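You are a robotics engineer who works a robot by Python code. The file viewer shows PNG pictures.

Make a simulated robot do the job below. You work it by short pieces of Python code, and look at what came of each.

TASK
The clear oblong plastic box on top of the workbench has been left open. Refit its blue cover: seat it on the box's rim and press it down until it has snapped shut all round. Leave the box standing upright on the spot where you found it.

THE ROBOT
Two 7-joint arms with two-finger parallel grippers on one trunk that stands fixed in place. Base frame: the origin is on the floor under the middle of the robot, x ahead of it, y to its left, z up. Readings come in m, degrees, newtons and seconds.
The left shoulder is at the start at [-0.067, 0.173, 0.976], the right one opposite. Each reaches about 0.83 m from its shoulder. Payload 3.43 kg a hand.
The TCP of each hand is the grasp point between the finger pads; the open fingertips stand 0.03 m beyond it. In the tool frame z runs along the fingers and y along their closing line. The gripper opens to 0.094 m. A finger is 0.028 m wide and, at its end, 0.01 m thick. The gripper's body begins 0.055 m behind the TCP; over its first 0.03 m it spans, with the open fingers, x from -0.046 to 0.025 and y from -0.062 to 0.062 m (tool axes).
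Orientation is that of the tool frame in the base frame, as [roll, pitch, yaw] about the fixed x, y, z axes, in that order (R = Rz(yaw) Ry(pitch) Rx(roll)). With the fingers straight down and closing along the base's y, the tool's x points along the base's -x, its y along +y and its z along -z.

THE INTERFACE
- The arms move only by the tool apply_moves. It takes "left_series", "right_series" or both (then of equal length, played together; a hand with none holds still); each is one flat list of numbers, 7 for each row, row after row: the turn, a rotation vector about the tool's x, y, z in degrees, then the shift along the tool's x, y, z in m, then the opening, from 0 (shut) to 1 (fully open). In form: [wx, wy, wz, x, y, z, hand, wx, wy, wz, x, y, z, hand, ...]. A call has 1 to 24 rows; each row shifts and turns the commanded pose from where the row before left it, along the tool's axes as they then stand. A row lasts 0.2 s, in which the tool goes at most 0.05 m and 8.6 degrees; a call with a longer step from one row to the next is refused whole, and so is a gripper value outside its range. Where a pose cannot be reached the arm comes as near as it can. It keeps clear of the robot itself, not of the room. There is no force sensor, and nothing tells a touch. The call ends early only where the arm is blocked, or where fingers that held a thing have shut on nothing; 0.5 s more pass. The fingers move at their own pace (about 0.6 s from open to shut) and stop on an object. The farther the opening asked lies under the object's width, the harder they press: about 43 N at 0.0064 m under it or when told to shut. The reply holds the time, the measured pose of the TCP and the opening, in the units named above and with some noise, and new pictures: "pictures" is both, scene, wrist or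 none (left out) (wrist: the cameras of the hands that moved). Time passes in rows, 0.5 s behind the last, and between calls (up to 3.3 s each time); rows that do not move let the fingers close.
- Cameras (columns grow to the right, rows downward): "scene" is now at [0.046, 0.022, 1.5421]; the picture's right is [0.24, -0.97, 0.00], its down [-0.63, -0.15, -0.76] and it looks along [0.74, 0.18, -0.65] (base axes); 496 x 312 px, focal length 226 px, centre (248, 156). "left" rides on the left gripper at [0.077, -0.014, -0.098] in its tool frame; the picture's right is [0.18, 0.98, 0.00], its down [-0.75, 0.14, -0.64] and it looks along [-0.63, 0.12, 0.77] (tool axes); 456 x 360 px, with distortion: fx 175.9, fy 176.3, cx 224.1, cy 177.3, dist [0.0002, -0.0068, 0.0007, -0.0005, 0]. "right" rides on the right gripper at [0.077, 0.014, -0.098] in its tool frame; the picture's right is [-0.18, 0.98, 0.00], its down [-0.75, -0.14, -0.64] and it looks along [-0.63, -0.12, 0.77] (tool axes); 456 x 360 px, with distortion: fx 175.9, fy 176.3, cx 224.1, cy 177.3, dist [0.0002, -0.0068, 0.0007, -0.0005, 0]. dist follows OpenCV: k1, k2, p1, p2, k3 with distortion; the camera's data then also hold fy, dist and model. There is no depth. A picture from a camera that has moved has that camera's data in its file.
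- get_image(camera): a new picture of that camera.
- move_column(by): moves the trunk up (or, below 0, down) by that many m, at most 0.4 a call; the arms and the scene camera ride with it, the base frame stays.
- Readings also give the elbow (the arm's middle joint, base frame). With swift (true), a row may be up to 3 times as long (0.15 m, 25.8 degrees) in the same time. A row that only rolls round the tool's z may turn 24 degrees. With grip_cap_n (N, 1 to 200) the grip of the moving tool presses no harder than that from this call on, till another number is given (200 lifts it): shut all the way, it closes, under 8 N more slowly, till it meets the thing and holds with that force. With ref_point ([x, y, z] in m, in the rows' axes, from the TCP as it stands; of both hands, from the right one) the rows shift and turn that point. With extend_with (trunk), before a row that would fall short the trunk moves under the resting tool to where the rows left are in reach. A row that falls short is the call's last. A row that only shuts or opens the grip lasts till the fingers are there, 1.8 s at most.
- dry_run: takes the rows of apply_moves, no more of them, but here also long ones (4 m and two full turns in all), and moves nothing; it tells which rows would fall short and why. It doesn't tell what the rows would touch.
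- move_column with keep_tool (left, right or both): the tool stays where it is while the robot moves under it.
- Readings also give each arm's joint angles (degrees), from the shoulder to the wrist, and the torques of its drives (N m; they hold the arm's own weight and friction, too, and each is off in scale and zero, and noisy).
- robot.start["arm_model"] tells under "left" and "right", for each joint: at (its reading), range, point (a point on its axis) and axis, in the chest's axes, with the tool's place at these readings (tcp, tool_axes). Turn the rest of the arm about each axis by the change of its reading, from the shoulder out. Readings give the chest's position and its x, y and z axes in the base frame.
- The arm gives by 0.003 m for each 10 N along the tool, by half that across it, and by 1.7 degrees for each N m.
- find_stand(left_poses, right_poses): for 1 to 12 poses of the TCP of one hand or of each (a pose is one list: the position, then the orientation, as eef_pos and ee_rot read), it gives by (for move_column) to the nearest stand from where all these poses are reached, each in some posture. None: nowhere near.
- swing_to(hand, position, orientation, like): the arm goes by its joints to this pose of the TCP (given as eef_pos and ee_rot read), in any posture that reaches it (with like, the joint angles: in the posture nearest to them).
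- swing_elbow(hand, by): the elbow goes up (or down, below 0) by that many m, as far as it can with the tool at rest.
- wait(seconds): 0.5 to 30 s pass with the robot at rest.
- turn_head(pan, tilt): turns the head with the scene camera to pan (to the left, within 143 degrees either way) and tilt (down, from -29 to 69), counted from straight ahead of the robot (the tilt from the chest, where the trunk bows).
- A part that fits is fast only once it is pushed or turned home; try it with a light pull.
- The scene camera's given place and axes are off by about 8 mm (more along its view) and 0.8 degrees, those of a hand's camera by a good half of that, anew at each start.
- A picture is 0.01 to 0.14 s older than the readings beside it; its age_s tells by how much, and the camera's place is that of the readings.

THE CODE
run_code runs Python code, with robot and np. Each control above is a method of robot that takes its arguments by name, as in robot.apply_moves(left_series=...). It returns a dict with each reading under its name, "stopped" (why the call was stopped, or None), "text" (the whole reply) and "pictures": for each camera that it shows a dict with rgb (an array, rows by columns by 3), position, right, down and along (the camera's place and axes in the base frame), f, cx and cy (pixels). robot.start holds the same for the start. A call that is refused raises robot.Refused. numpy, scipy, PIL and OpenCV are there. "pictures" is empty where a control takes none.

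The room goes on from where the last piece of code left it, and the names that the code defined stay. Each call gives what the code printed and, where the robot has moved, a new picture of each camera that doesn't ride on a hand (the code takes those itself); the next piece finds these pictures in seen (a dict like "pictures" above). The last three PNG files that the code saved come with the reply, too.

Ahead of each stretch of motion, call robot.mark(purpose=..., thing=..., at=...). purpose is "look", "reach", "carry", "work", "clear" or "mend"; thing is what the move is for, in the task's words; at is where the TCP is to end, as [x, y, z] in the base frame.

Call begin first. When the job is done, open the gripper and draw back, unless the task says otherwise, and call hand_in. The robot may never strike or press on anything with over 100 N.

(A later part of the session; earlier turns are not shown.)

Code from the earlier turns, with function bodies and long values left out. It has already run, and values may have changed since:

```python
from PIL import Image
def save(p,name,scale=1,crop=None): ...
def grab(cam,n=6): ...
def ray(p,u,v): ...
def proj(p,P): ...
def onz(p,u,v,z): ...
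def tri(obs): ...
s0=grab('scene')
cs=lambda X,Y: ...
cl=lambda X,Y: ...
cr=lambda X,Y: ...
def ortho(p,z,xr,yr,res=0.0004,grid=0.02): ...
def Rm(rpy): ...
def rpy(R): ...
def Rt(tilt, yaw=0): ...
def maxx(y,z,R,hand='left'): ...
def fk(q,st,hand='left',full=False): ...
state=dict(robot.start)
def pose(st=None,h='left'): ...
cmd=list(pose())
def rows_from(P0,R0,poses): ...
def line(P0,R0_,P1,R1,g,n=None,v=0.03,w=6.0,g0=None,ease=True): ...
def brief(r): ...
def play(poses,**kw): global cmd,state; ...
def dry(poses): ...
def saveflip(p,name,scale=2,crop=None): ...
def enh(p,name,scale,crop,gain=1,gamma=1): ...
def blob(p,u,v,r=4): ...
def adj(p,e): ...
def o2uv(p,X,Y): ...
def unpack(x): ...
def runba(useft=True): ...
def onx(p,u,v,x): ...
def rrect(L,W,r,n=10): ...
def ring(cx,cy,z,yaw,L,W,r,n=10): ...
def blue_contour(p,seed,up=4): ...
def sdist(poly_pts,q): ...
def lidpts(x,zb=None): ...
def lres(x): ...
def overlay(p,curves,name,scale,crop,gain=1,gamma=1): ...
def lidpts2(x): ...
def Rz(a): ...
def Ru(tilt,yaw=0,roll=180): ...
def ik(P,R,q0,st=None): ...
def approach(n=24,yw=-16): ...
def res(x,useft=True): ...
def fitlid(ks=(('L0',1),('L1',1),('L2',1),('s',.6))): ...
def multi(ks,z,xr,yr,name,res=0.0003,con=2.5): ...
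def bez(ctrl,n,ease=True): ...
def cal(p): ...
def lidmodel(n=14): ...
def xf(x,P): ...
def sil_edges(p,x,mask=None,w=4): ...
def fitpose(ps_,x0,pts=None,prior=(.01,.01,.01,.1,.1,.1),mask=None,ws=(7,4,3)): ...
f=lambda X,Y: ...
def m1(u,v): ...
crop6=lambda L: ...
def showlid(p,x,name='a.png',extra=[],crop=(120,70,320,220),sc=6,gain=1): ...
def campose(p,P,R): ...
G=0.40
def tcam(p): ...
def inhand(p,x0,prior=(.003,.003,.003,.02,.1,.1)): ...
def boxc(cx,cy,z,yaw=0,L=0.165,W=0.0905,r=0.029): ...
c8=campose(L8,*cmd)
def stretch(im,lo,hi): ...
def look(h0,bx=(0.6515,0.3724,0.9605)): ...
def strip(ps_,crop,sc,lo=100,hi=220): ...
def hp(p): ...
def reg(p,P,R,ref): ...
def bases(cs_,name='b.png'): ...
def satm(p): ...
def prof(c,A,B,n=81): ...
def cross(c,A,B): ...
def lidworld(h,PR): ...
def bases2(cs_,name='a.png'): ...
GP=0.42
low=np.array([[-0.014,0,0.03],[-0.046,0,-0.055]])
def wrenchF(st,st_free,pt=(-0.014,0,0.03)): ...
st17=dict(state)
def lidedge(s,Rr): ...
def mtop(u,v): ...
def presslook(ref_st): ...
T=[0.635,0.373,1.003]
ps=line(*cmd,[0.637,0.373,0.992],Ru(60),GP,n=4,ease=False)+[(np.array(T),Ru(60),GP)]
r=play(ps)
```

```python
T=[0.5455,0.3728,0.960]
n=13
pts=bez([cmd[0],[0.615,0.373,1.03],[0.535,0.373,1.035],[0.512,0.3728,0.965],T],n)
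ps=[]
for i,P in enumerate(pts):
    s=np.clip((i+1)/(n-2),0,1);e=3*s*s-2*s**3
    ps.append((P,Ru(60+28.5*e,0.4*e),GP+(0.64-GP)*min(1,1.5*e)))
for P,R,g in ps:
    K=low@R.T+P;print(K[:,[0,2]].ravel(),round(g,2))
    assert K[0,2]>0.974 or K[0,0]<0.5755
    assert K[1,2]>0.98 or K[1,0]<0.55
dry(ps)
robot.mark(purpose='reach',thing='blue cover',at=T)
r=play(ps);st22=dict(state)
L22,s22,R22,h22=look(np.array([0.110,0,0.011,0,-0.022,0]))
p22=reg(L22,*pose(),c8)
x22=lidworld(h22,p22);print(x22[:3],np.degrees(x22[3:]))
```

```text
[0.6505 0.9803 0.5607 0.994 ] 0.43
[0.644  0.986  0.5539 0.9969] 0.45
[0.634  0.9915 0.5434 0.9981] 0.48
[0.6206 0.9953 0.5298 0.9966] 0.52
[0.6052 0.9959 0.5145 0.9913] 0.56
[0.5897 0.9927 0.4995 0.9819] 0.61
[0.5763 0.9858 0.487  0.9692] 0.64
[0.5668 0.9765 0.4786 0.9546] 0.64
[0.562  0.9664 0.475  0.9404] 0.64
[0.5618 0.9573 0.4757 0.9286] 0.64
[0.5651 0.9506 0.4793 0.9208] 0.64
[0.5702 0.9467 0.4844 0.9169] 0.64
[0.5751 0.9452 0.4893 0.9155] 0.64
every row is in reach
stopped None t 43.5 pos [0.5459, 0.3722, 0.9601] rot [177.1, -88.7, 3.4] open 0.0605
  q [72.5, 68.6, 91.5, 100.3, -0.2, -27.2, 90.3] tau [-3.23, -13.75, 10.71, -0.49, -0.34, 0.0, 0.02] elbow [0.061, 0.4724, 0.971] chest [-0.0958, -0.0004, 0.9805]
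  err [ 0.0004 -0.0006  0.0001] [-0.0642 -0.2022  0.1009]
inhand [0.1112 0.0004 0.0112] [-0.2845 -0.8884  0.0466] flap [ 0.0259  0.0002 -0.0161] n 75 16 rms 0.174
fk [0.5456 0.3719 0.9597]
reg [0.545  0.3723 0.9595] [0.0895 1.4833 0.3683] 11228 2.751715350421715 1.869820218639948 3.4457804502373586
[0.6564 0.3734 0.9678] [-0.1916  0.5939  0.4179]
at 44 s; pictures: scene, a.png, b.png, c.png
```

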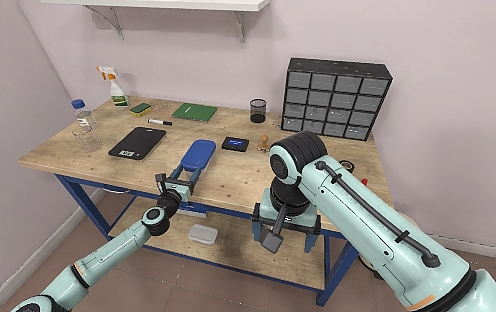

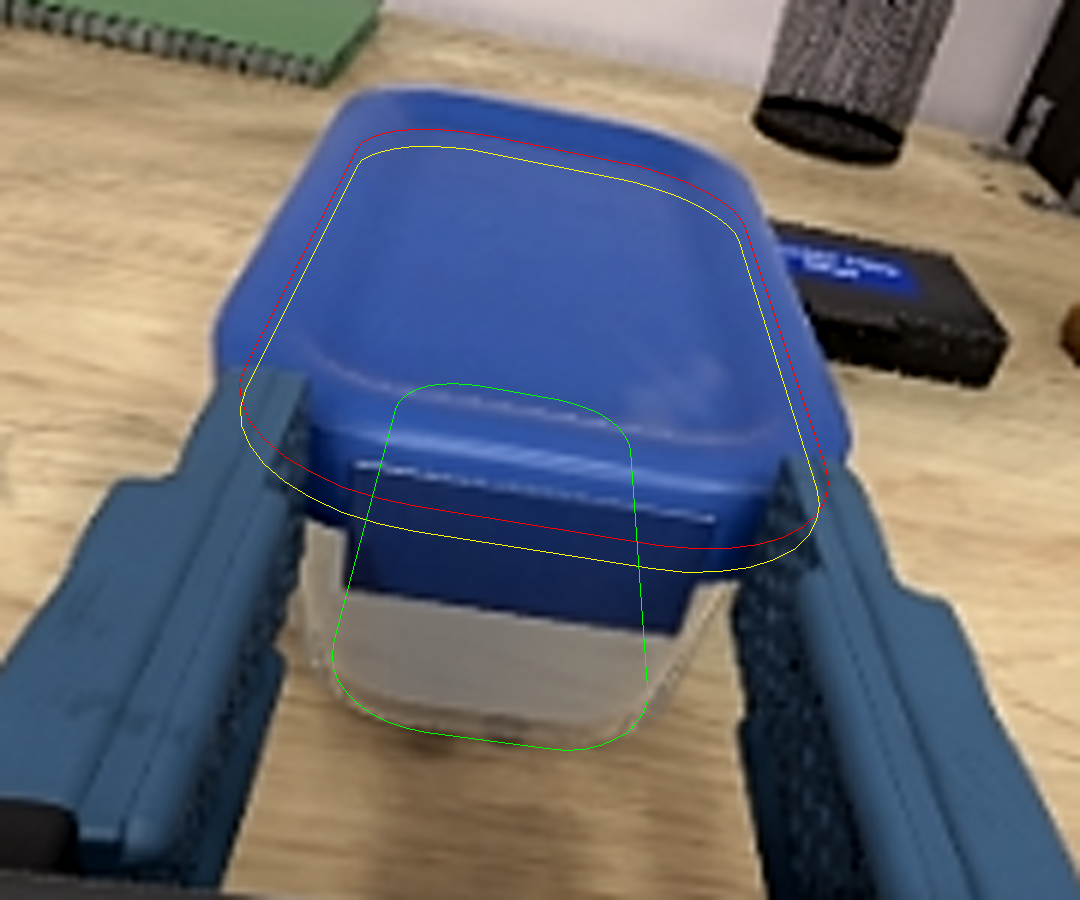

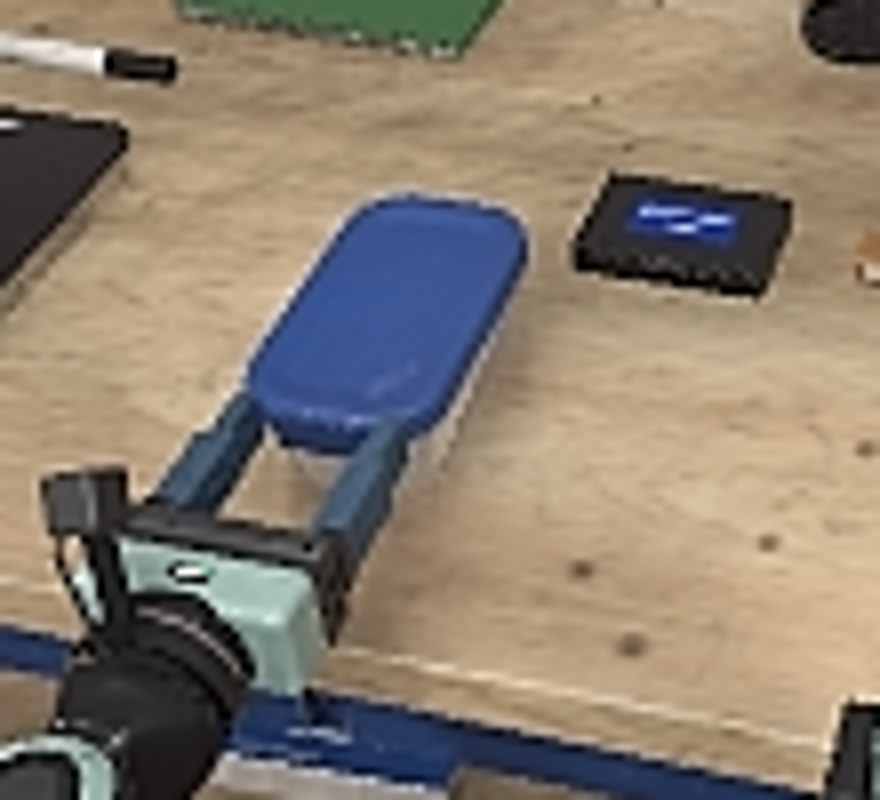

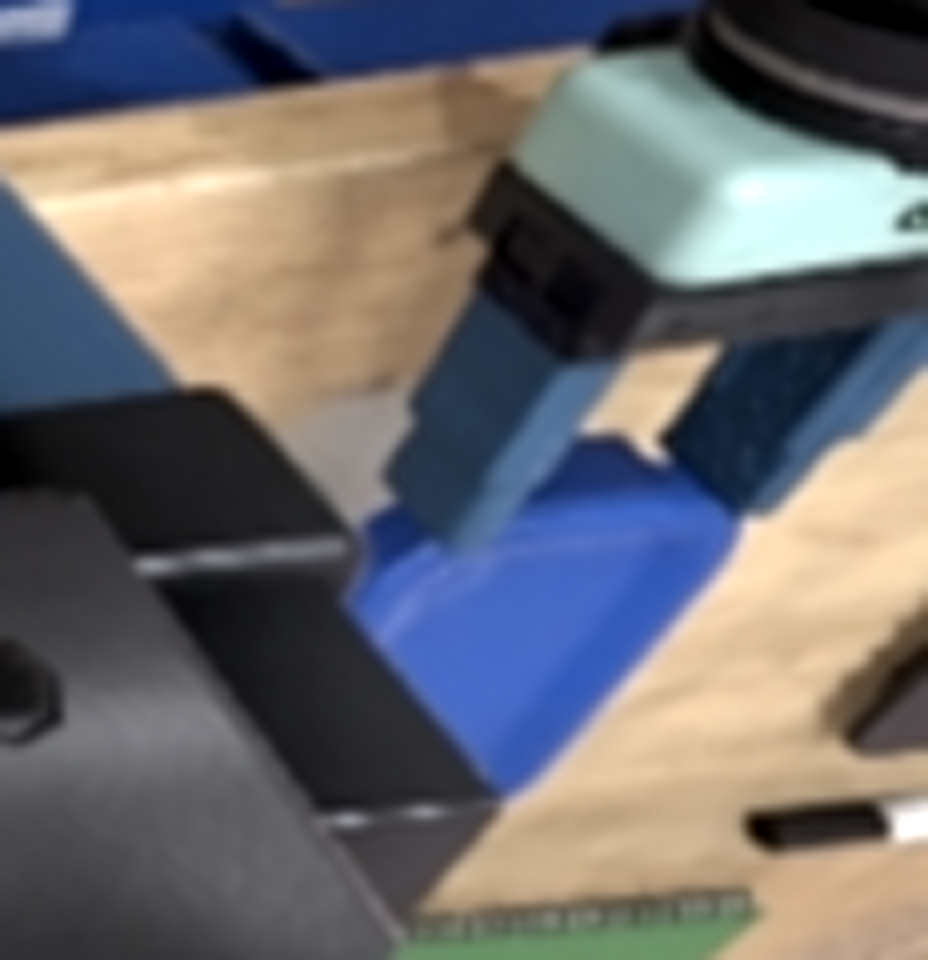

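```python
Rg=cmd[1].copy()
robot.mark(purpose='work',thing='blue cover',at=[0.5462,0.3728,0.966])
r=play([(np.array([0.5465,0.3728,0.960]),Rg,0.6),(np.array([0.5465,0.3728,0.960]),Rg,G)],grip_cap_n=20)
assert 0.047<state['left_opening']<0.051
L23=grab('left',4)
r=play(line(*cmd,[0.5455,0.3728,0.9665],Rg,G,n=4))
L24,s24,R24,h24=look(h22)
p24=reg(L24,*pose(),c8)
x24=lidworld(h24,p24);print(x24[:3],np.degrees(x24[3:]))
Image.fromarray(np.hstack(strip([L23,L24],(175,140,260,215),8,0,210)).astype(np.uint8)).save('a.png')
```

```text
stopped None t 44.8 pos [0.5458, 0.3743, 0.9602] rot [176.8, -88.6, 3.9] open 0.0492
  q [72.4, 68.6, 91.5, 100.2, -0.2, -27.3, 90.2] tau [-3.36, -13.41, 10.85, -0.44, -0.44, 0.03, 0.02] elbow [0.0577, 0.4688, 0.9704] chest [-0.0958, -0.0004, 0.9805]
  err [-0.0007  0.0015  0.0002] [-0.0772 -0.1029  0.301 ]
stopped None t 46.0 pos [0.5438, 0.3719, 0.9665] rot [176.2, -88.4, 4.3] open 0.0492
  q [72.6, 67.3, 91.6, 100.4, 1.2, -27.3, 90.3] tau [-3.4, -14.56, 11.67, -0.61, -0.45, -0.03, 0.0] elbow [0.0562, 0.4716, 0.9828] chest [-0.0957, -0.0004, 0.9805]
  err [-0.0017 -0.0009  0.    ] [-0.1068  0.0956  0.1014]
inhand [0.1105 0.0001 0.0111] [-0.2812 -0.8967  0.016 ] flap [ 0.0252 -0.0001 -0.0162] n 78 16 rms 0.182
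fk [0.5454 0.372  0.9662]
reg [0.5448 0.3721 0.9658] [0.0453 1.7529 0.3864] 11284 2.2988149963984967 1.7890605706739802 3.3941044575138366
[0.6555 0.3729 0.9735] [-0.2327  0.8552  0.4063]
at 46 s; pictures: scene, b.png, c.png, a.png
```

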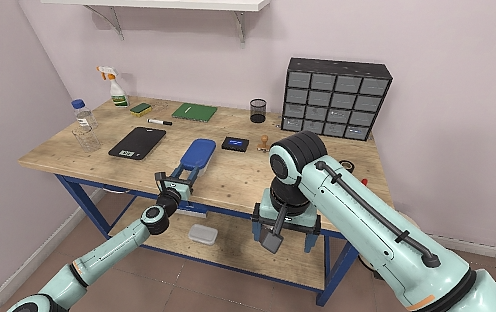

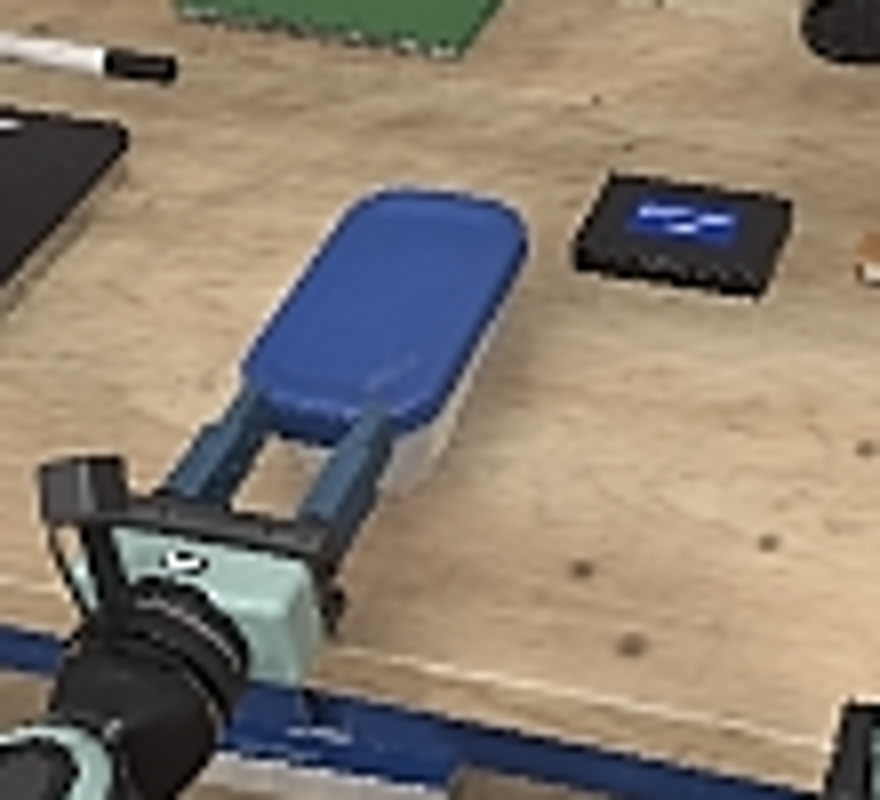

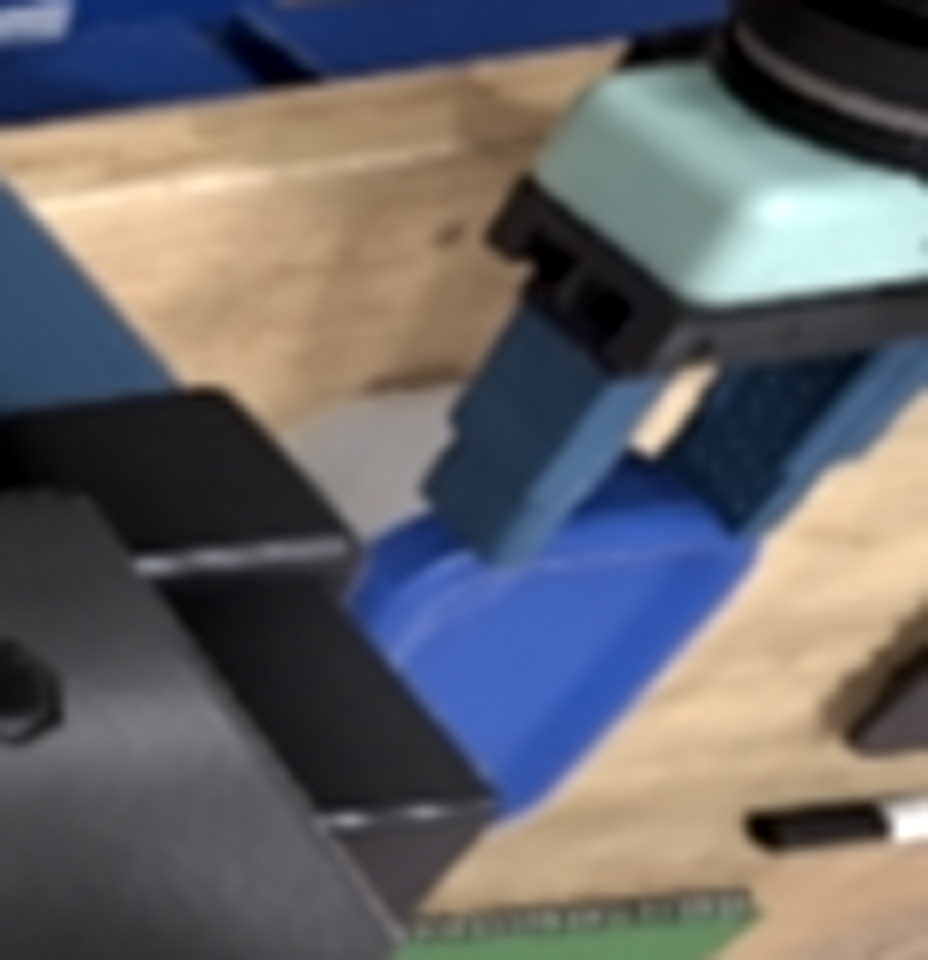

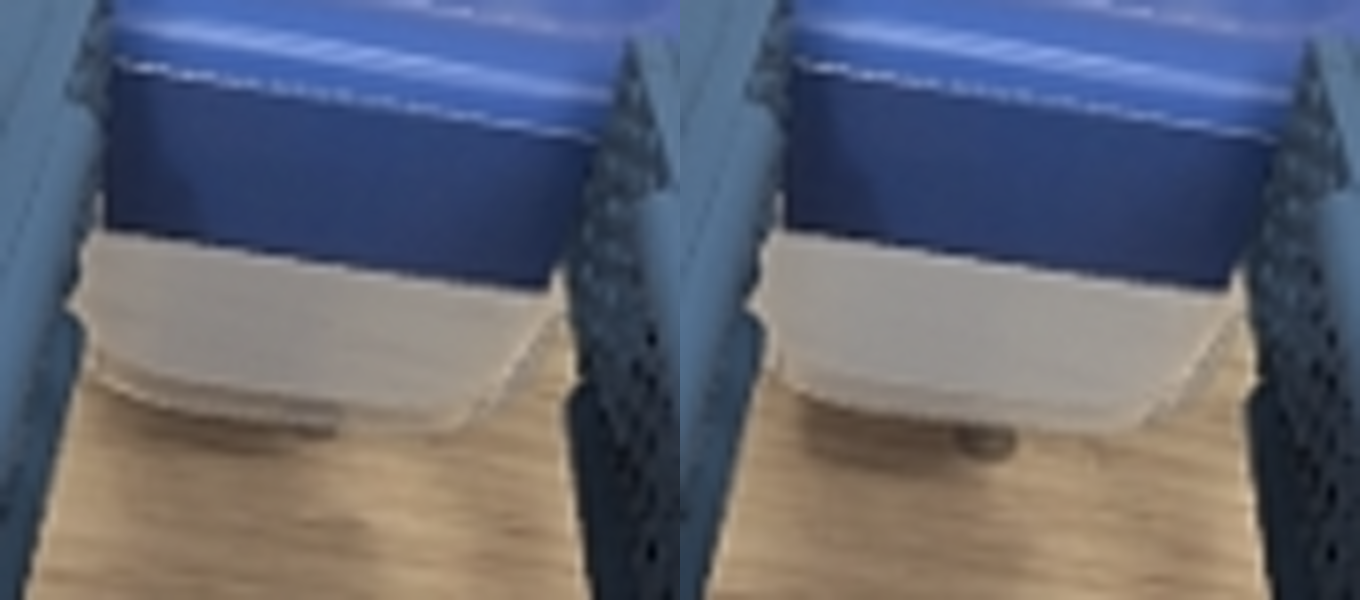

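```python
T=[0.544,0.3725,0.9598]
robot.mark(purpose='carry',thing='clear plastic box',at=T)
r=play(line(*cmd,T,Rg,G,n=4))
T=[0.45,0.365,1.02]
robot.mark(purpose='clear',thing='blue cover',at=T)
r=play([(cmd[0],Rg,0.68)])
assert state['left_opening']>0.058
pts=bez([cmd[0],[0.51,0.3725,0.961],[0.47,0.37,0.99],T],7)
r=play([(P,Rg,min(1,0.68+0.1*(i+1))) for i,P in enumerate(pts)])
Lf=grab('left',6);sf=grab('scene',6)
cf=campose(Lf,*reg(Lf,*cmd,c8))
save(Lf,'a.png',6,(130,90,320,220))
Image.fromarray(np.hstack(strip([s0,sf],(165,120,285,205),6,0,255)).astype(np.uint8)).save('b.png')
bases2([c8,cf],'c.png')
```

```text
stopped None t 47.3 pos [0.5427, 0.3722, 0.9594] rot [176.2, -88.6, 4.3] open 0.0492
  q [72.8, 68.8, 91.7, 100.8, -0.2, -27.5, 90.2] tau [-3.85, -13.96, 10.57, -0.69, -0.33, -0.01, -0.03] elbow [0.0554, 0.4763, 0.9717] chest [-0.0958, -0.0004, 0.9805]
  err [-0.0013 -0.0003 -0.0004] [-0.092  -0.1038  0.1012]
stopped None t 47.8 pos [0.5427, 0.3722, 0.9594] rot [176.1, -88.6, 4.6] open 0.0637
  q [72.8, 68.7, 91.7, 100.8, -0.2, -27.5, 90.2] tau [-3.25, -13.88, 10.79, -0.35, -0.43, 0.0, 0.01] elbow [0.0554, 0.4763, 0.9717] chest [-0.0958, -0.0004, 0.9805]
  err [-0.0013 -0.0003 -0.0004] [-0.0942 -0.1042  0.3012]
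stopped None t 49.7 pos [0.4496, 0.3653, 1.0186] rot [175.5, -88.6, 5.1] open 0.092
  q [90.8, 60.5, 102.5, 121.1, 8.4, -32.6, 92.4] tau [-1.56, -10.63, 10.46, -1.24, -0.42, 0.04, 0.03] elbow [-0.0258, 0.4907, 1.0312] chest [-0.0958, -0.0004, 0.9804]
  err [-0.0004  0.0003 -0.0014] [-0.1089 -0.1053  0.2014]
reg [0.4484 0.3658 1.0191] [-0.0484  1.5708  0.2915] 4973 2.858413822691971 2.2526742579721333 3.6151638470369147
at 50 s; pictures: scene, a.png, b.png, c.png
```

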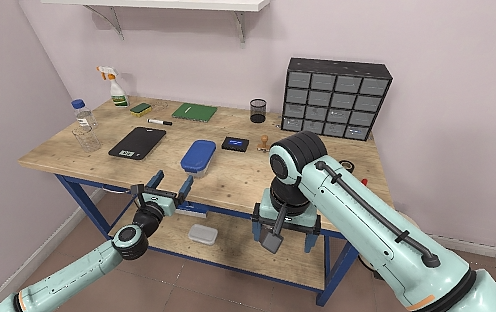

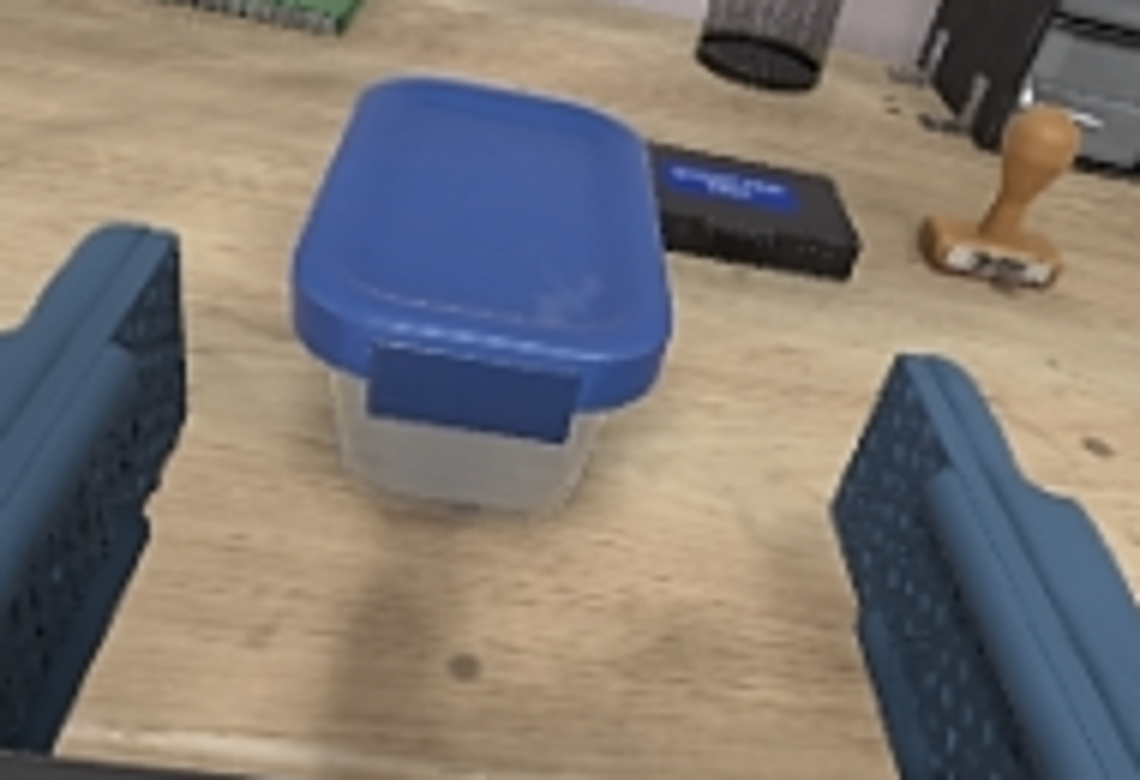

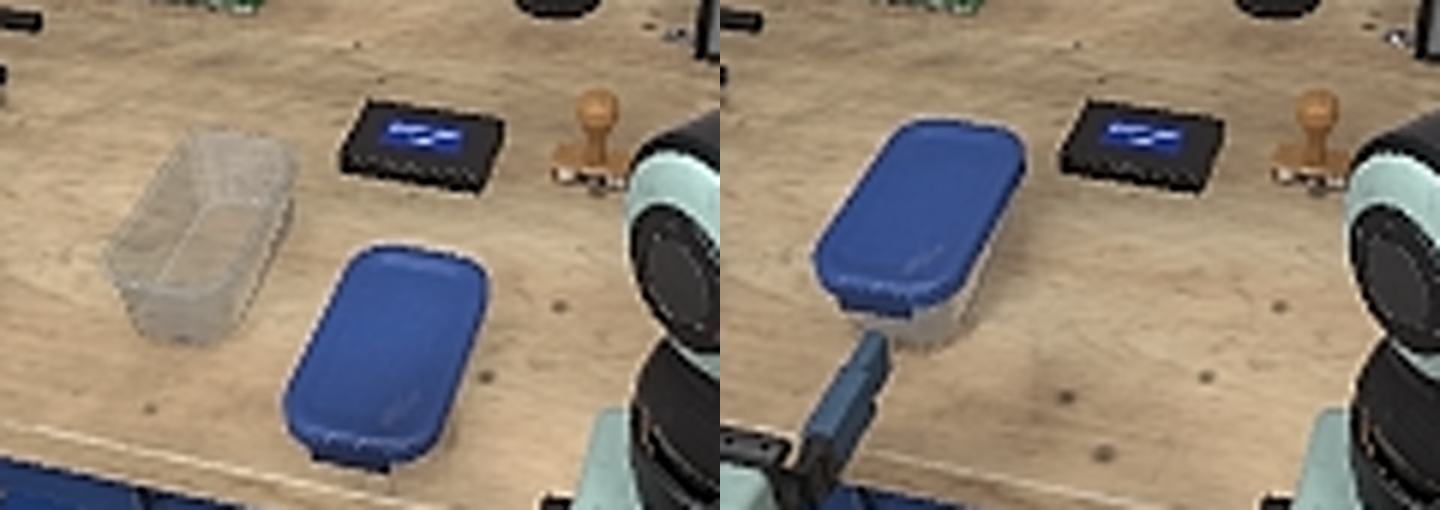

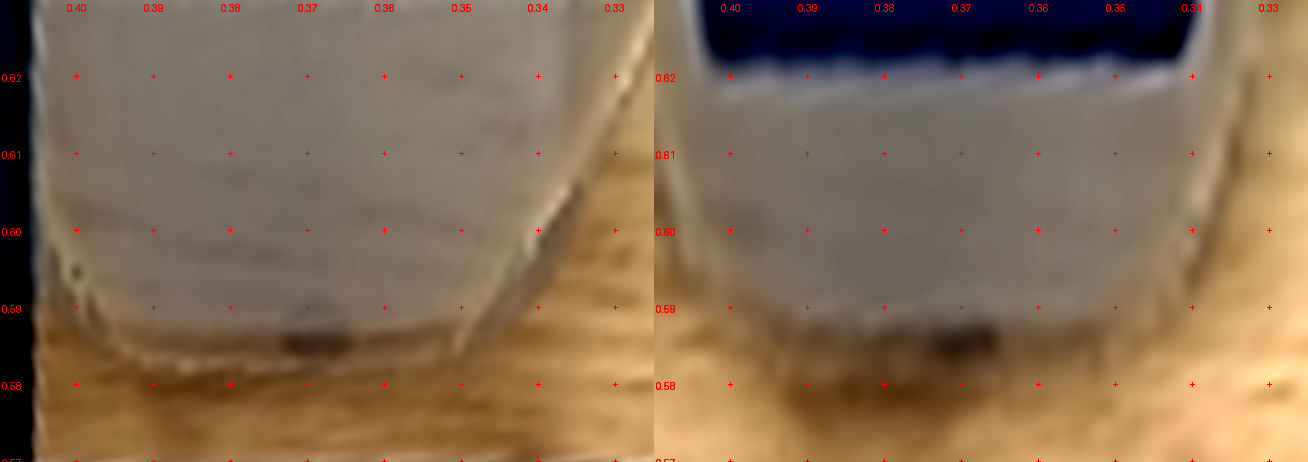

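Request:
hand_in()

```text
Handed in.
```

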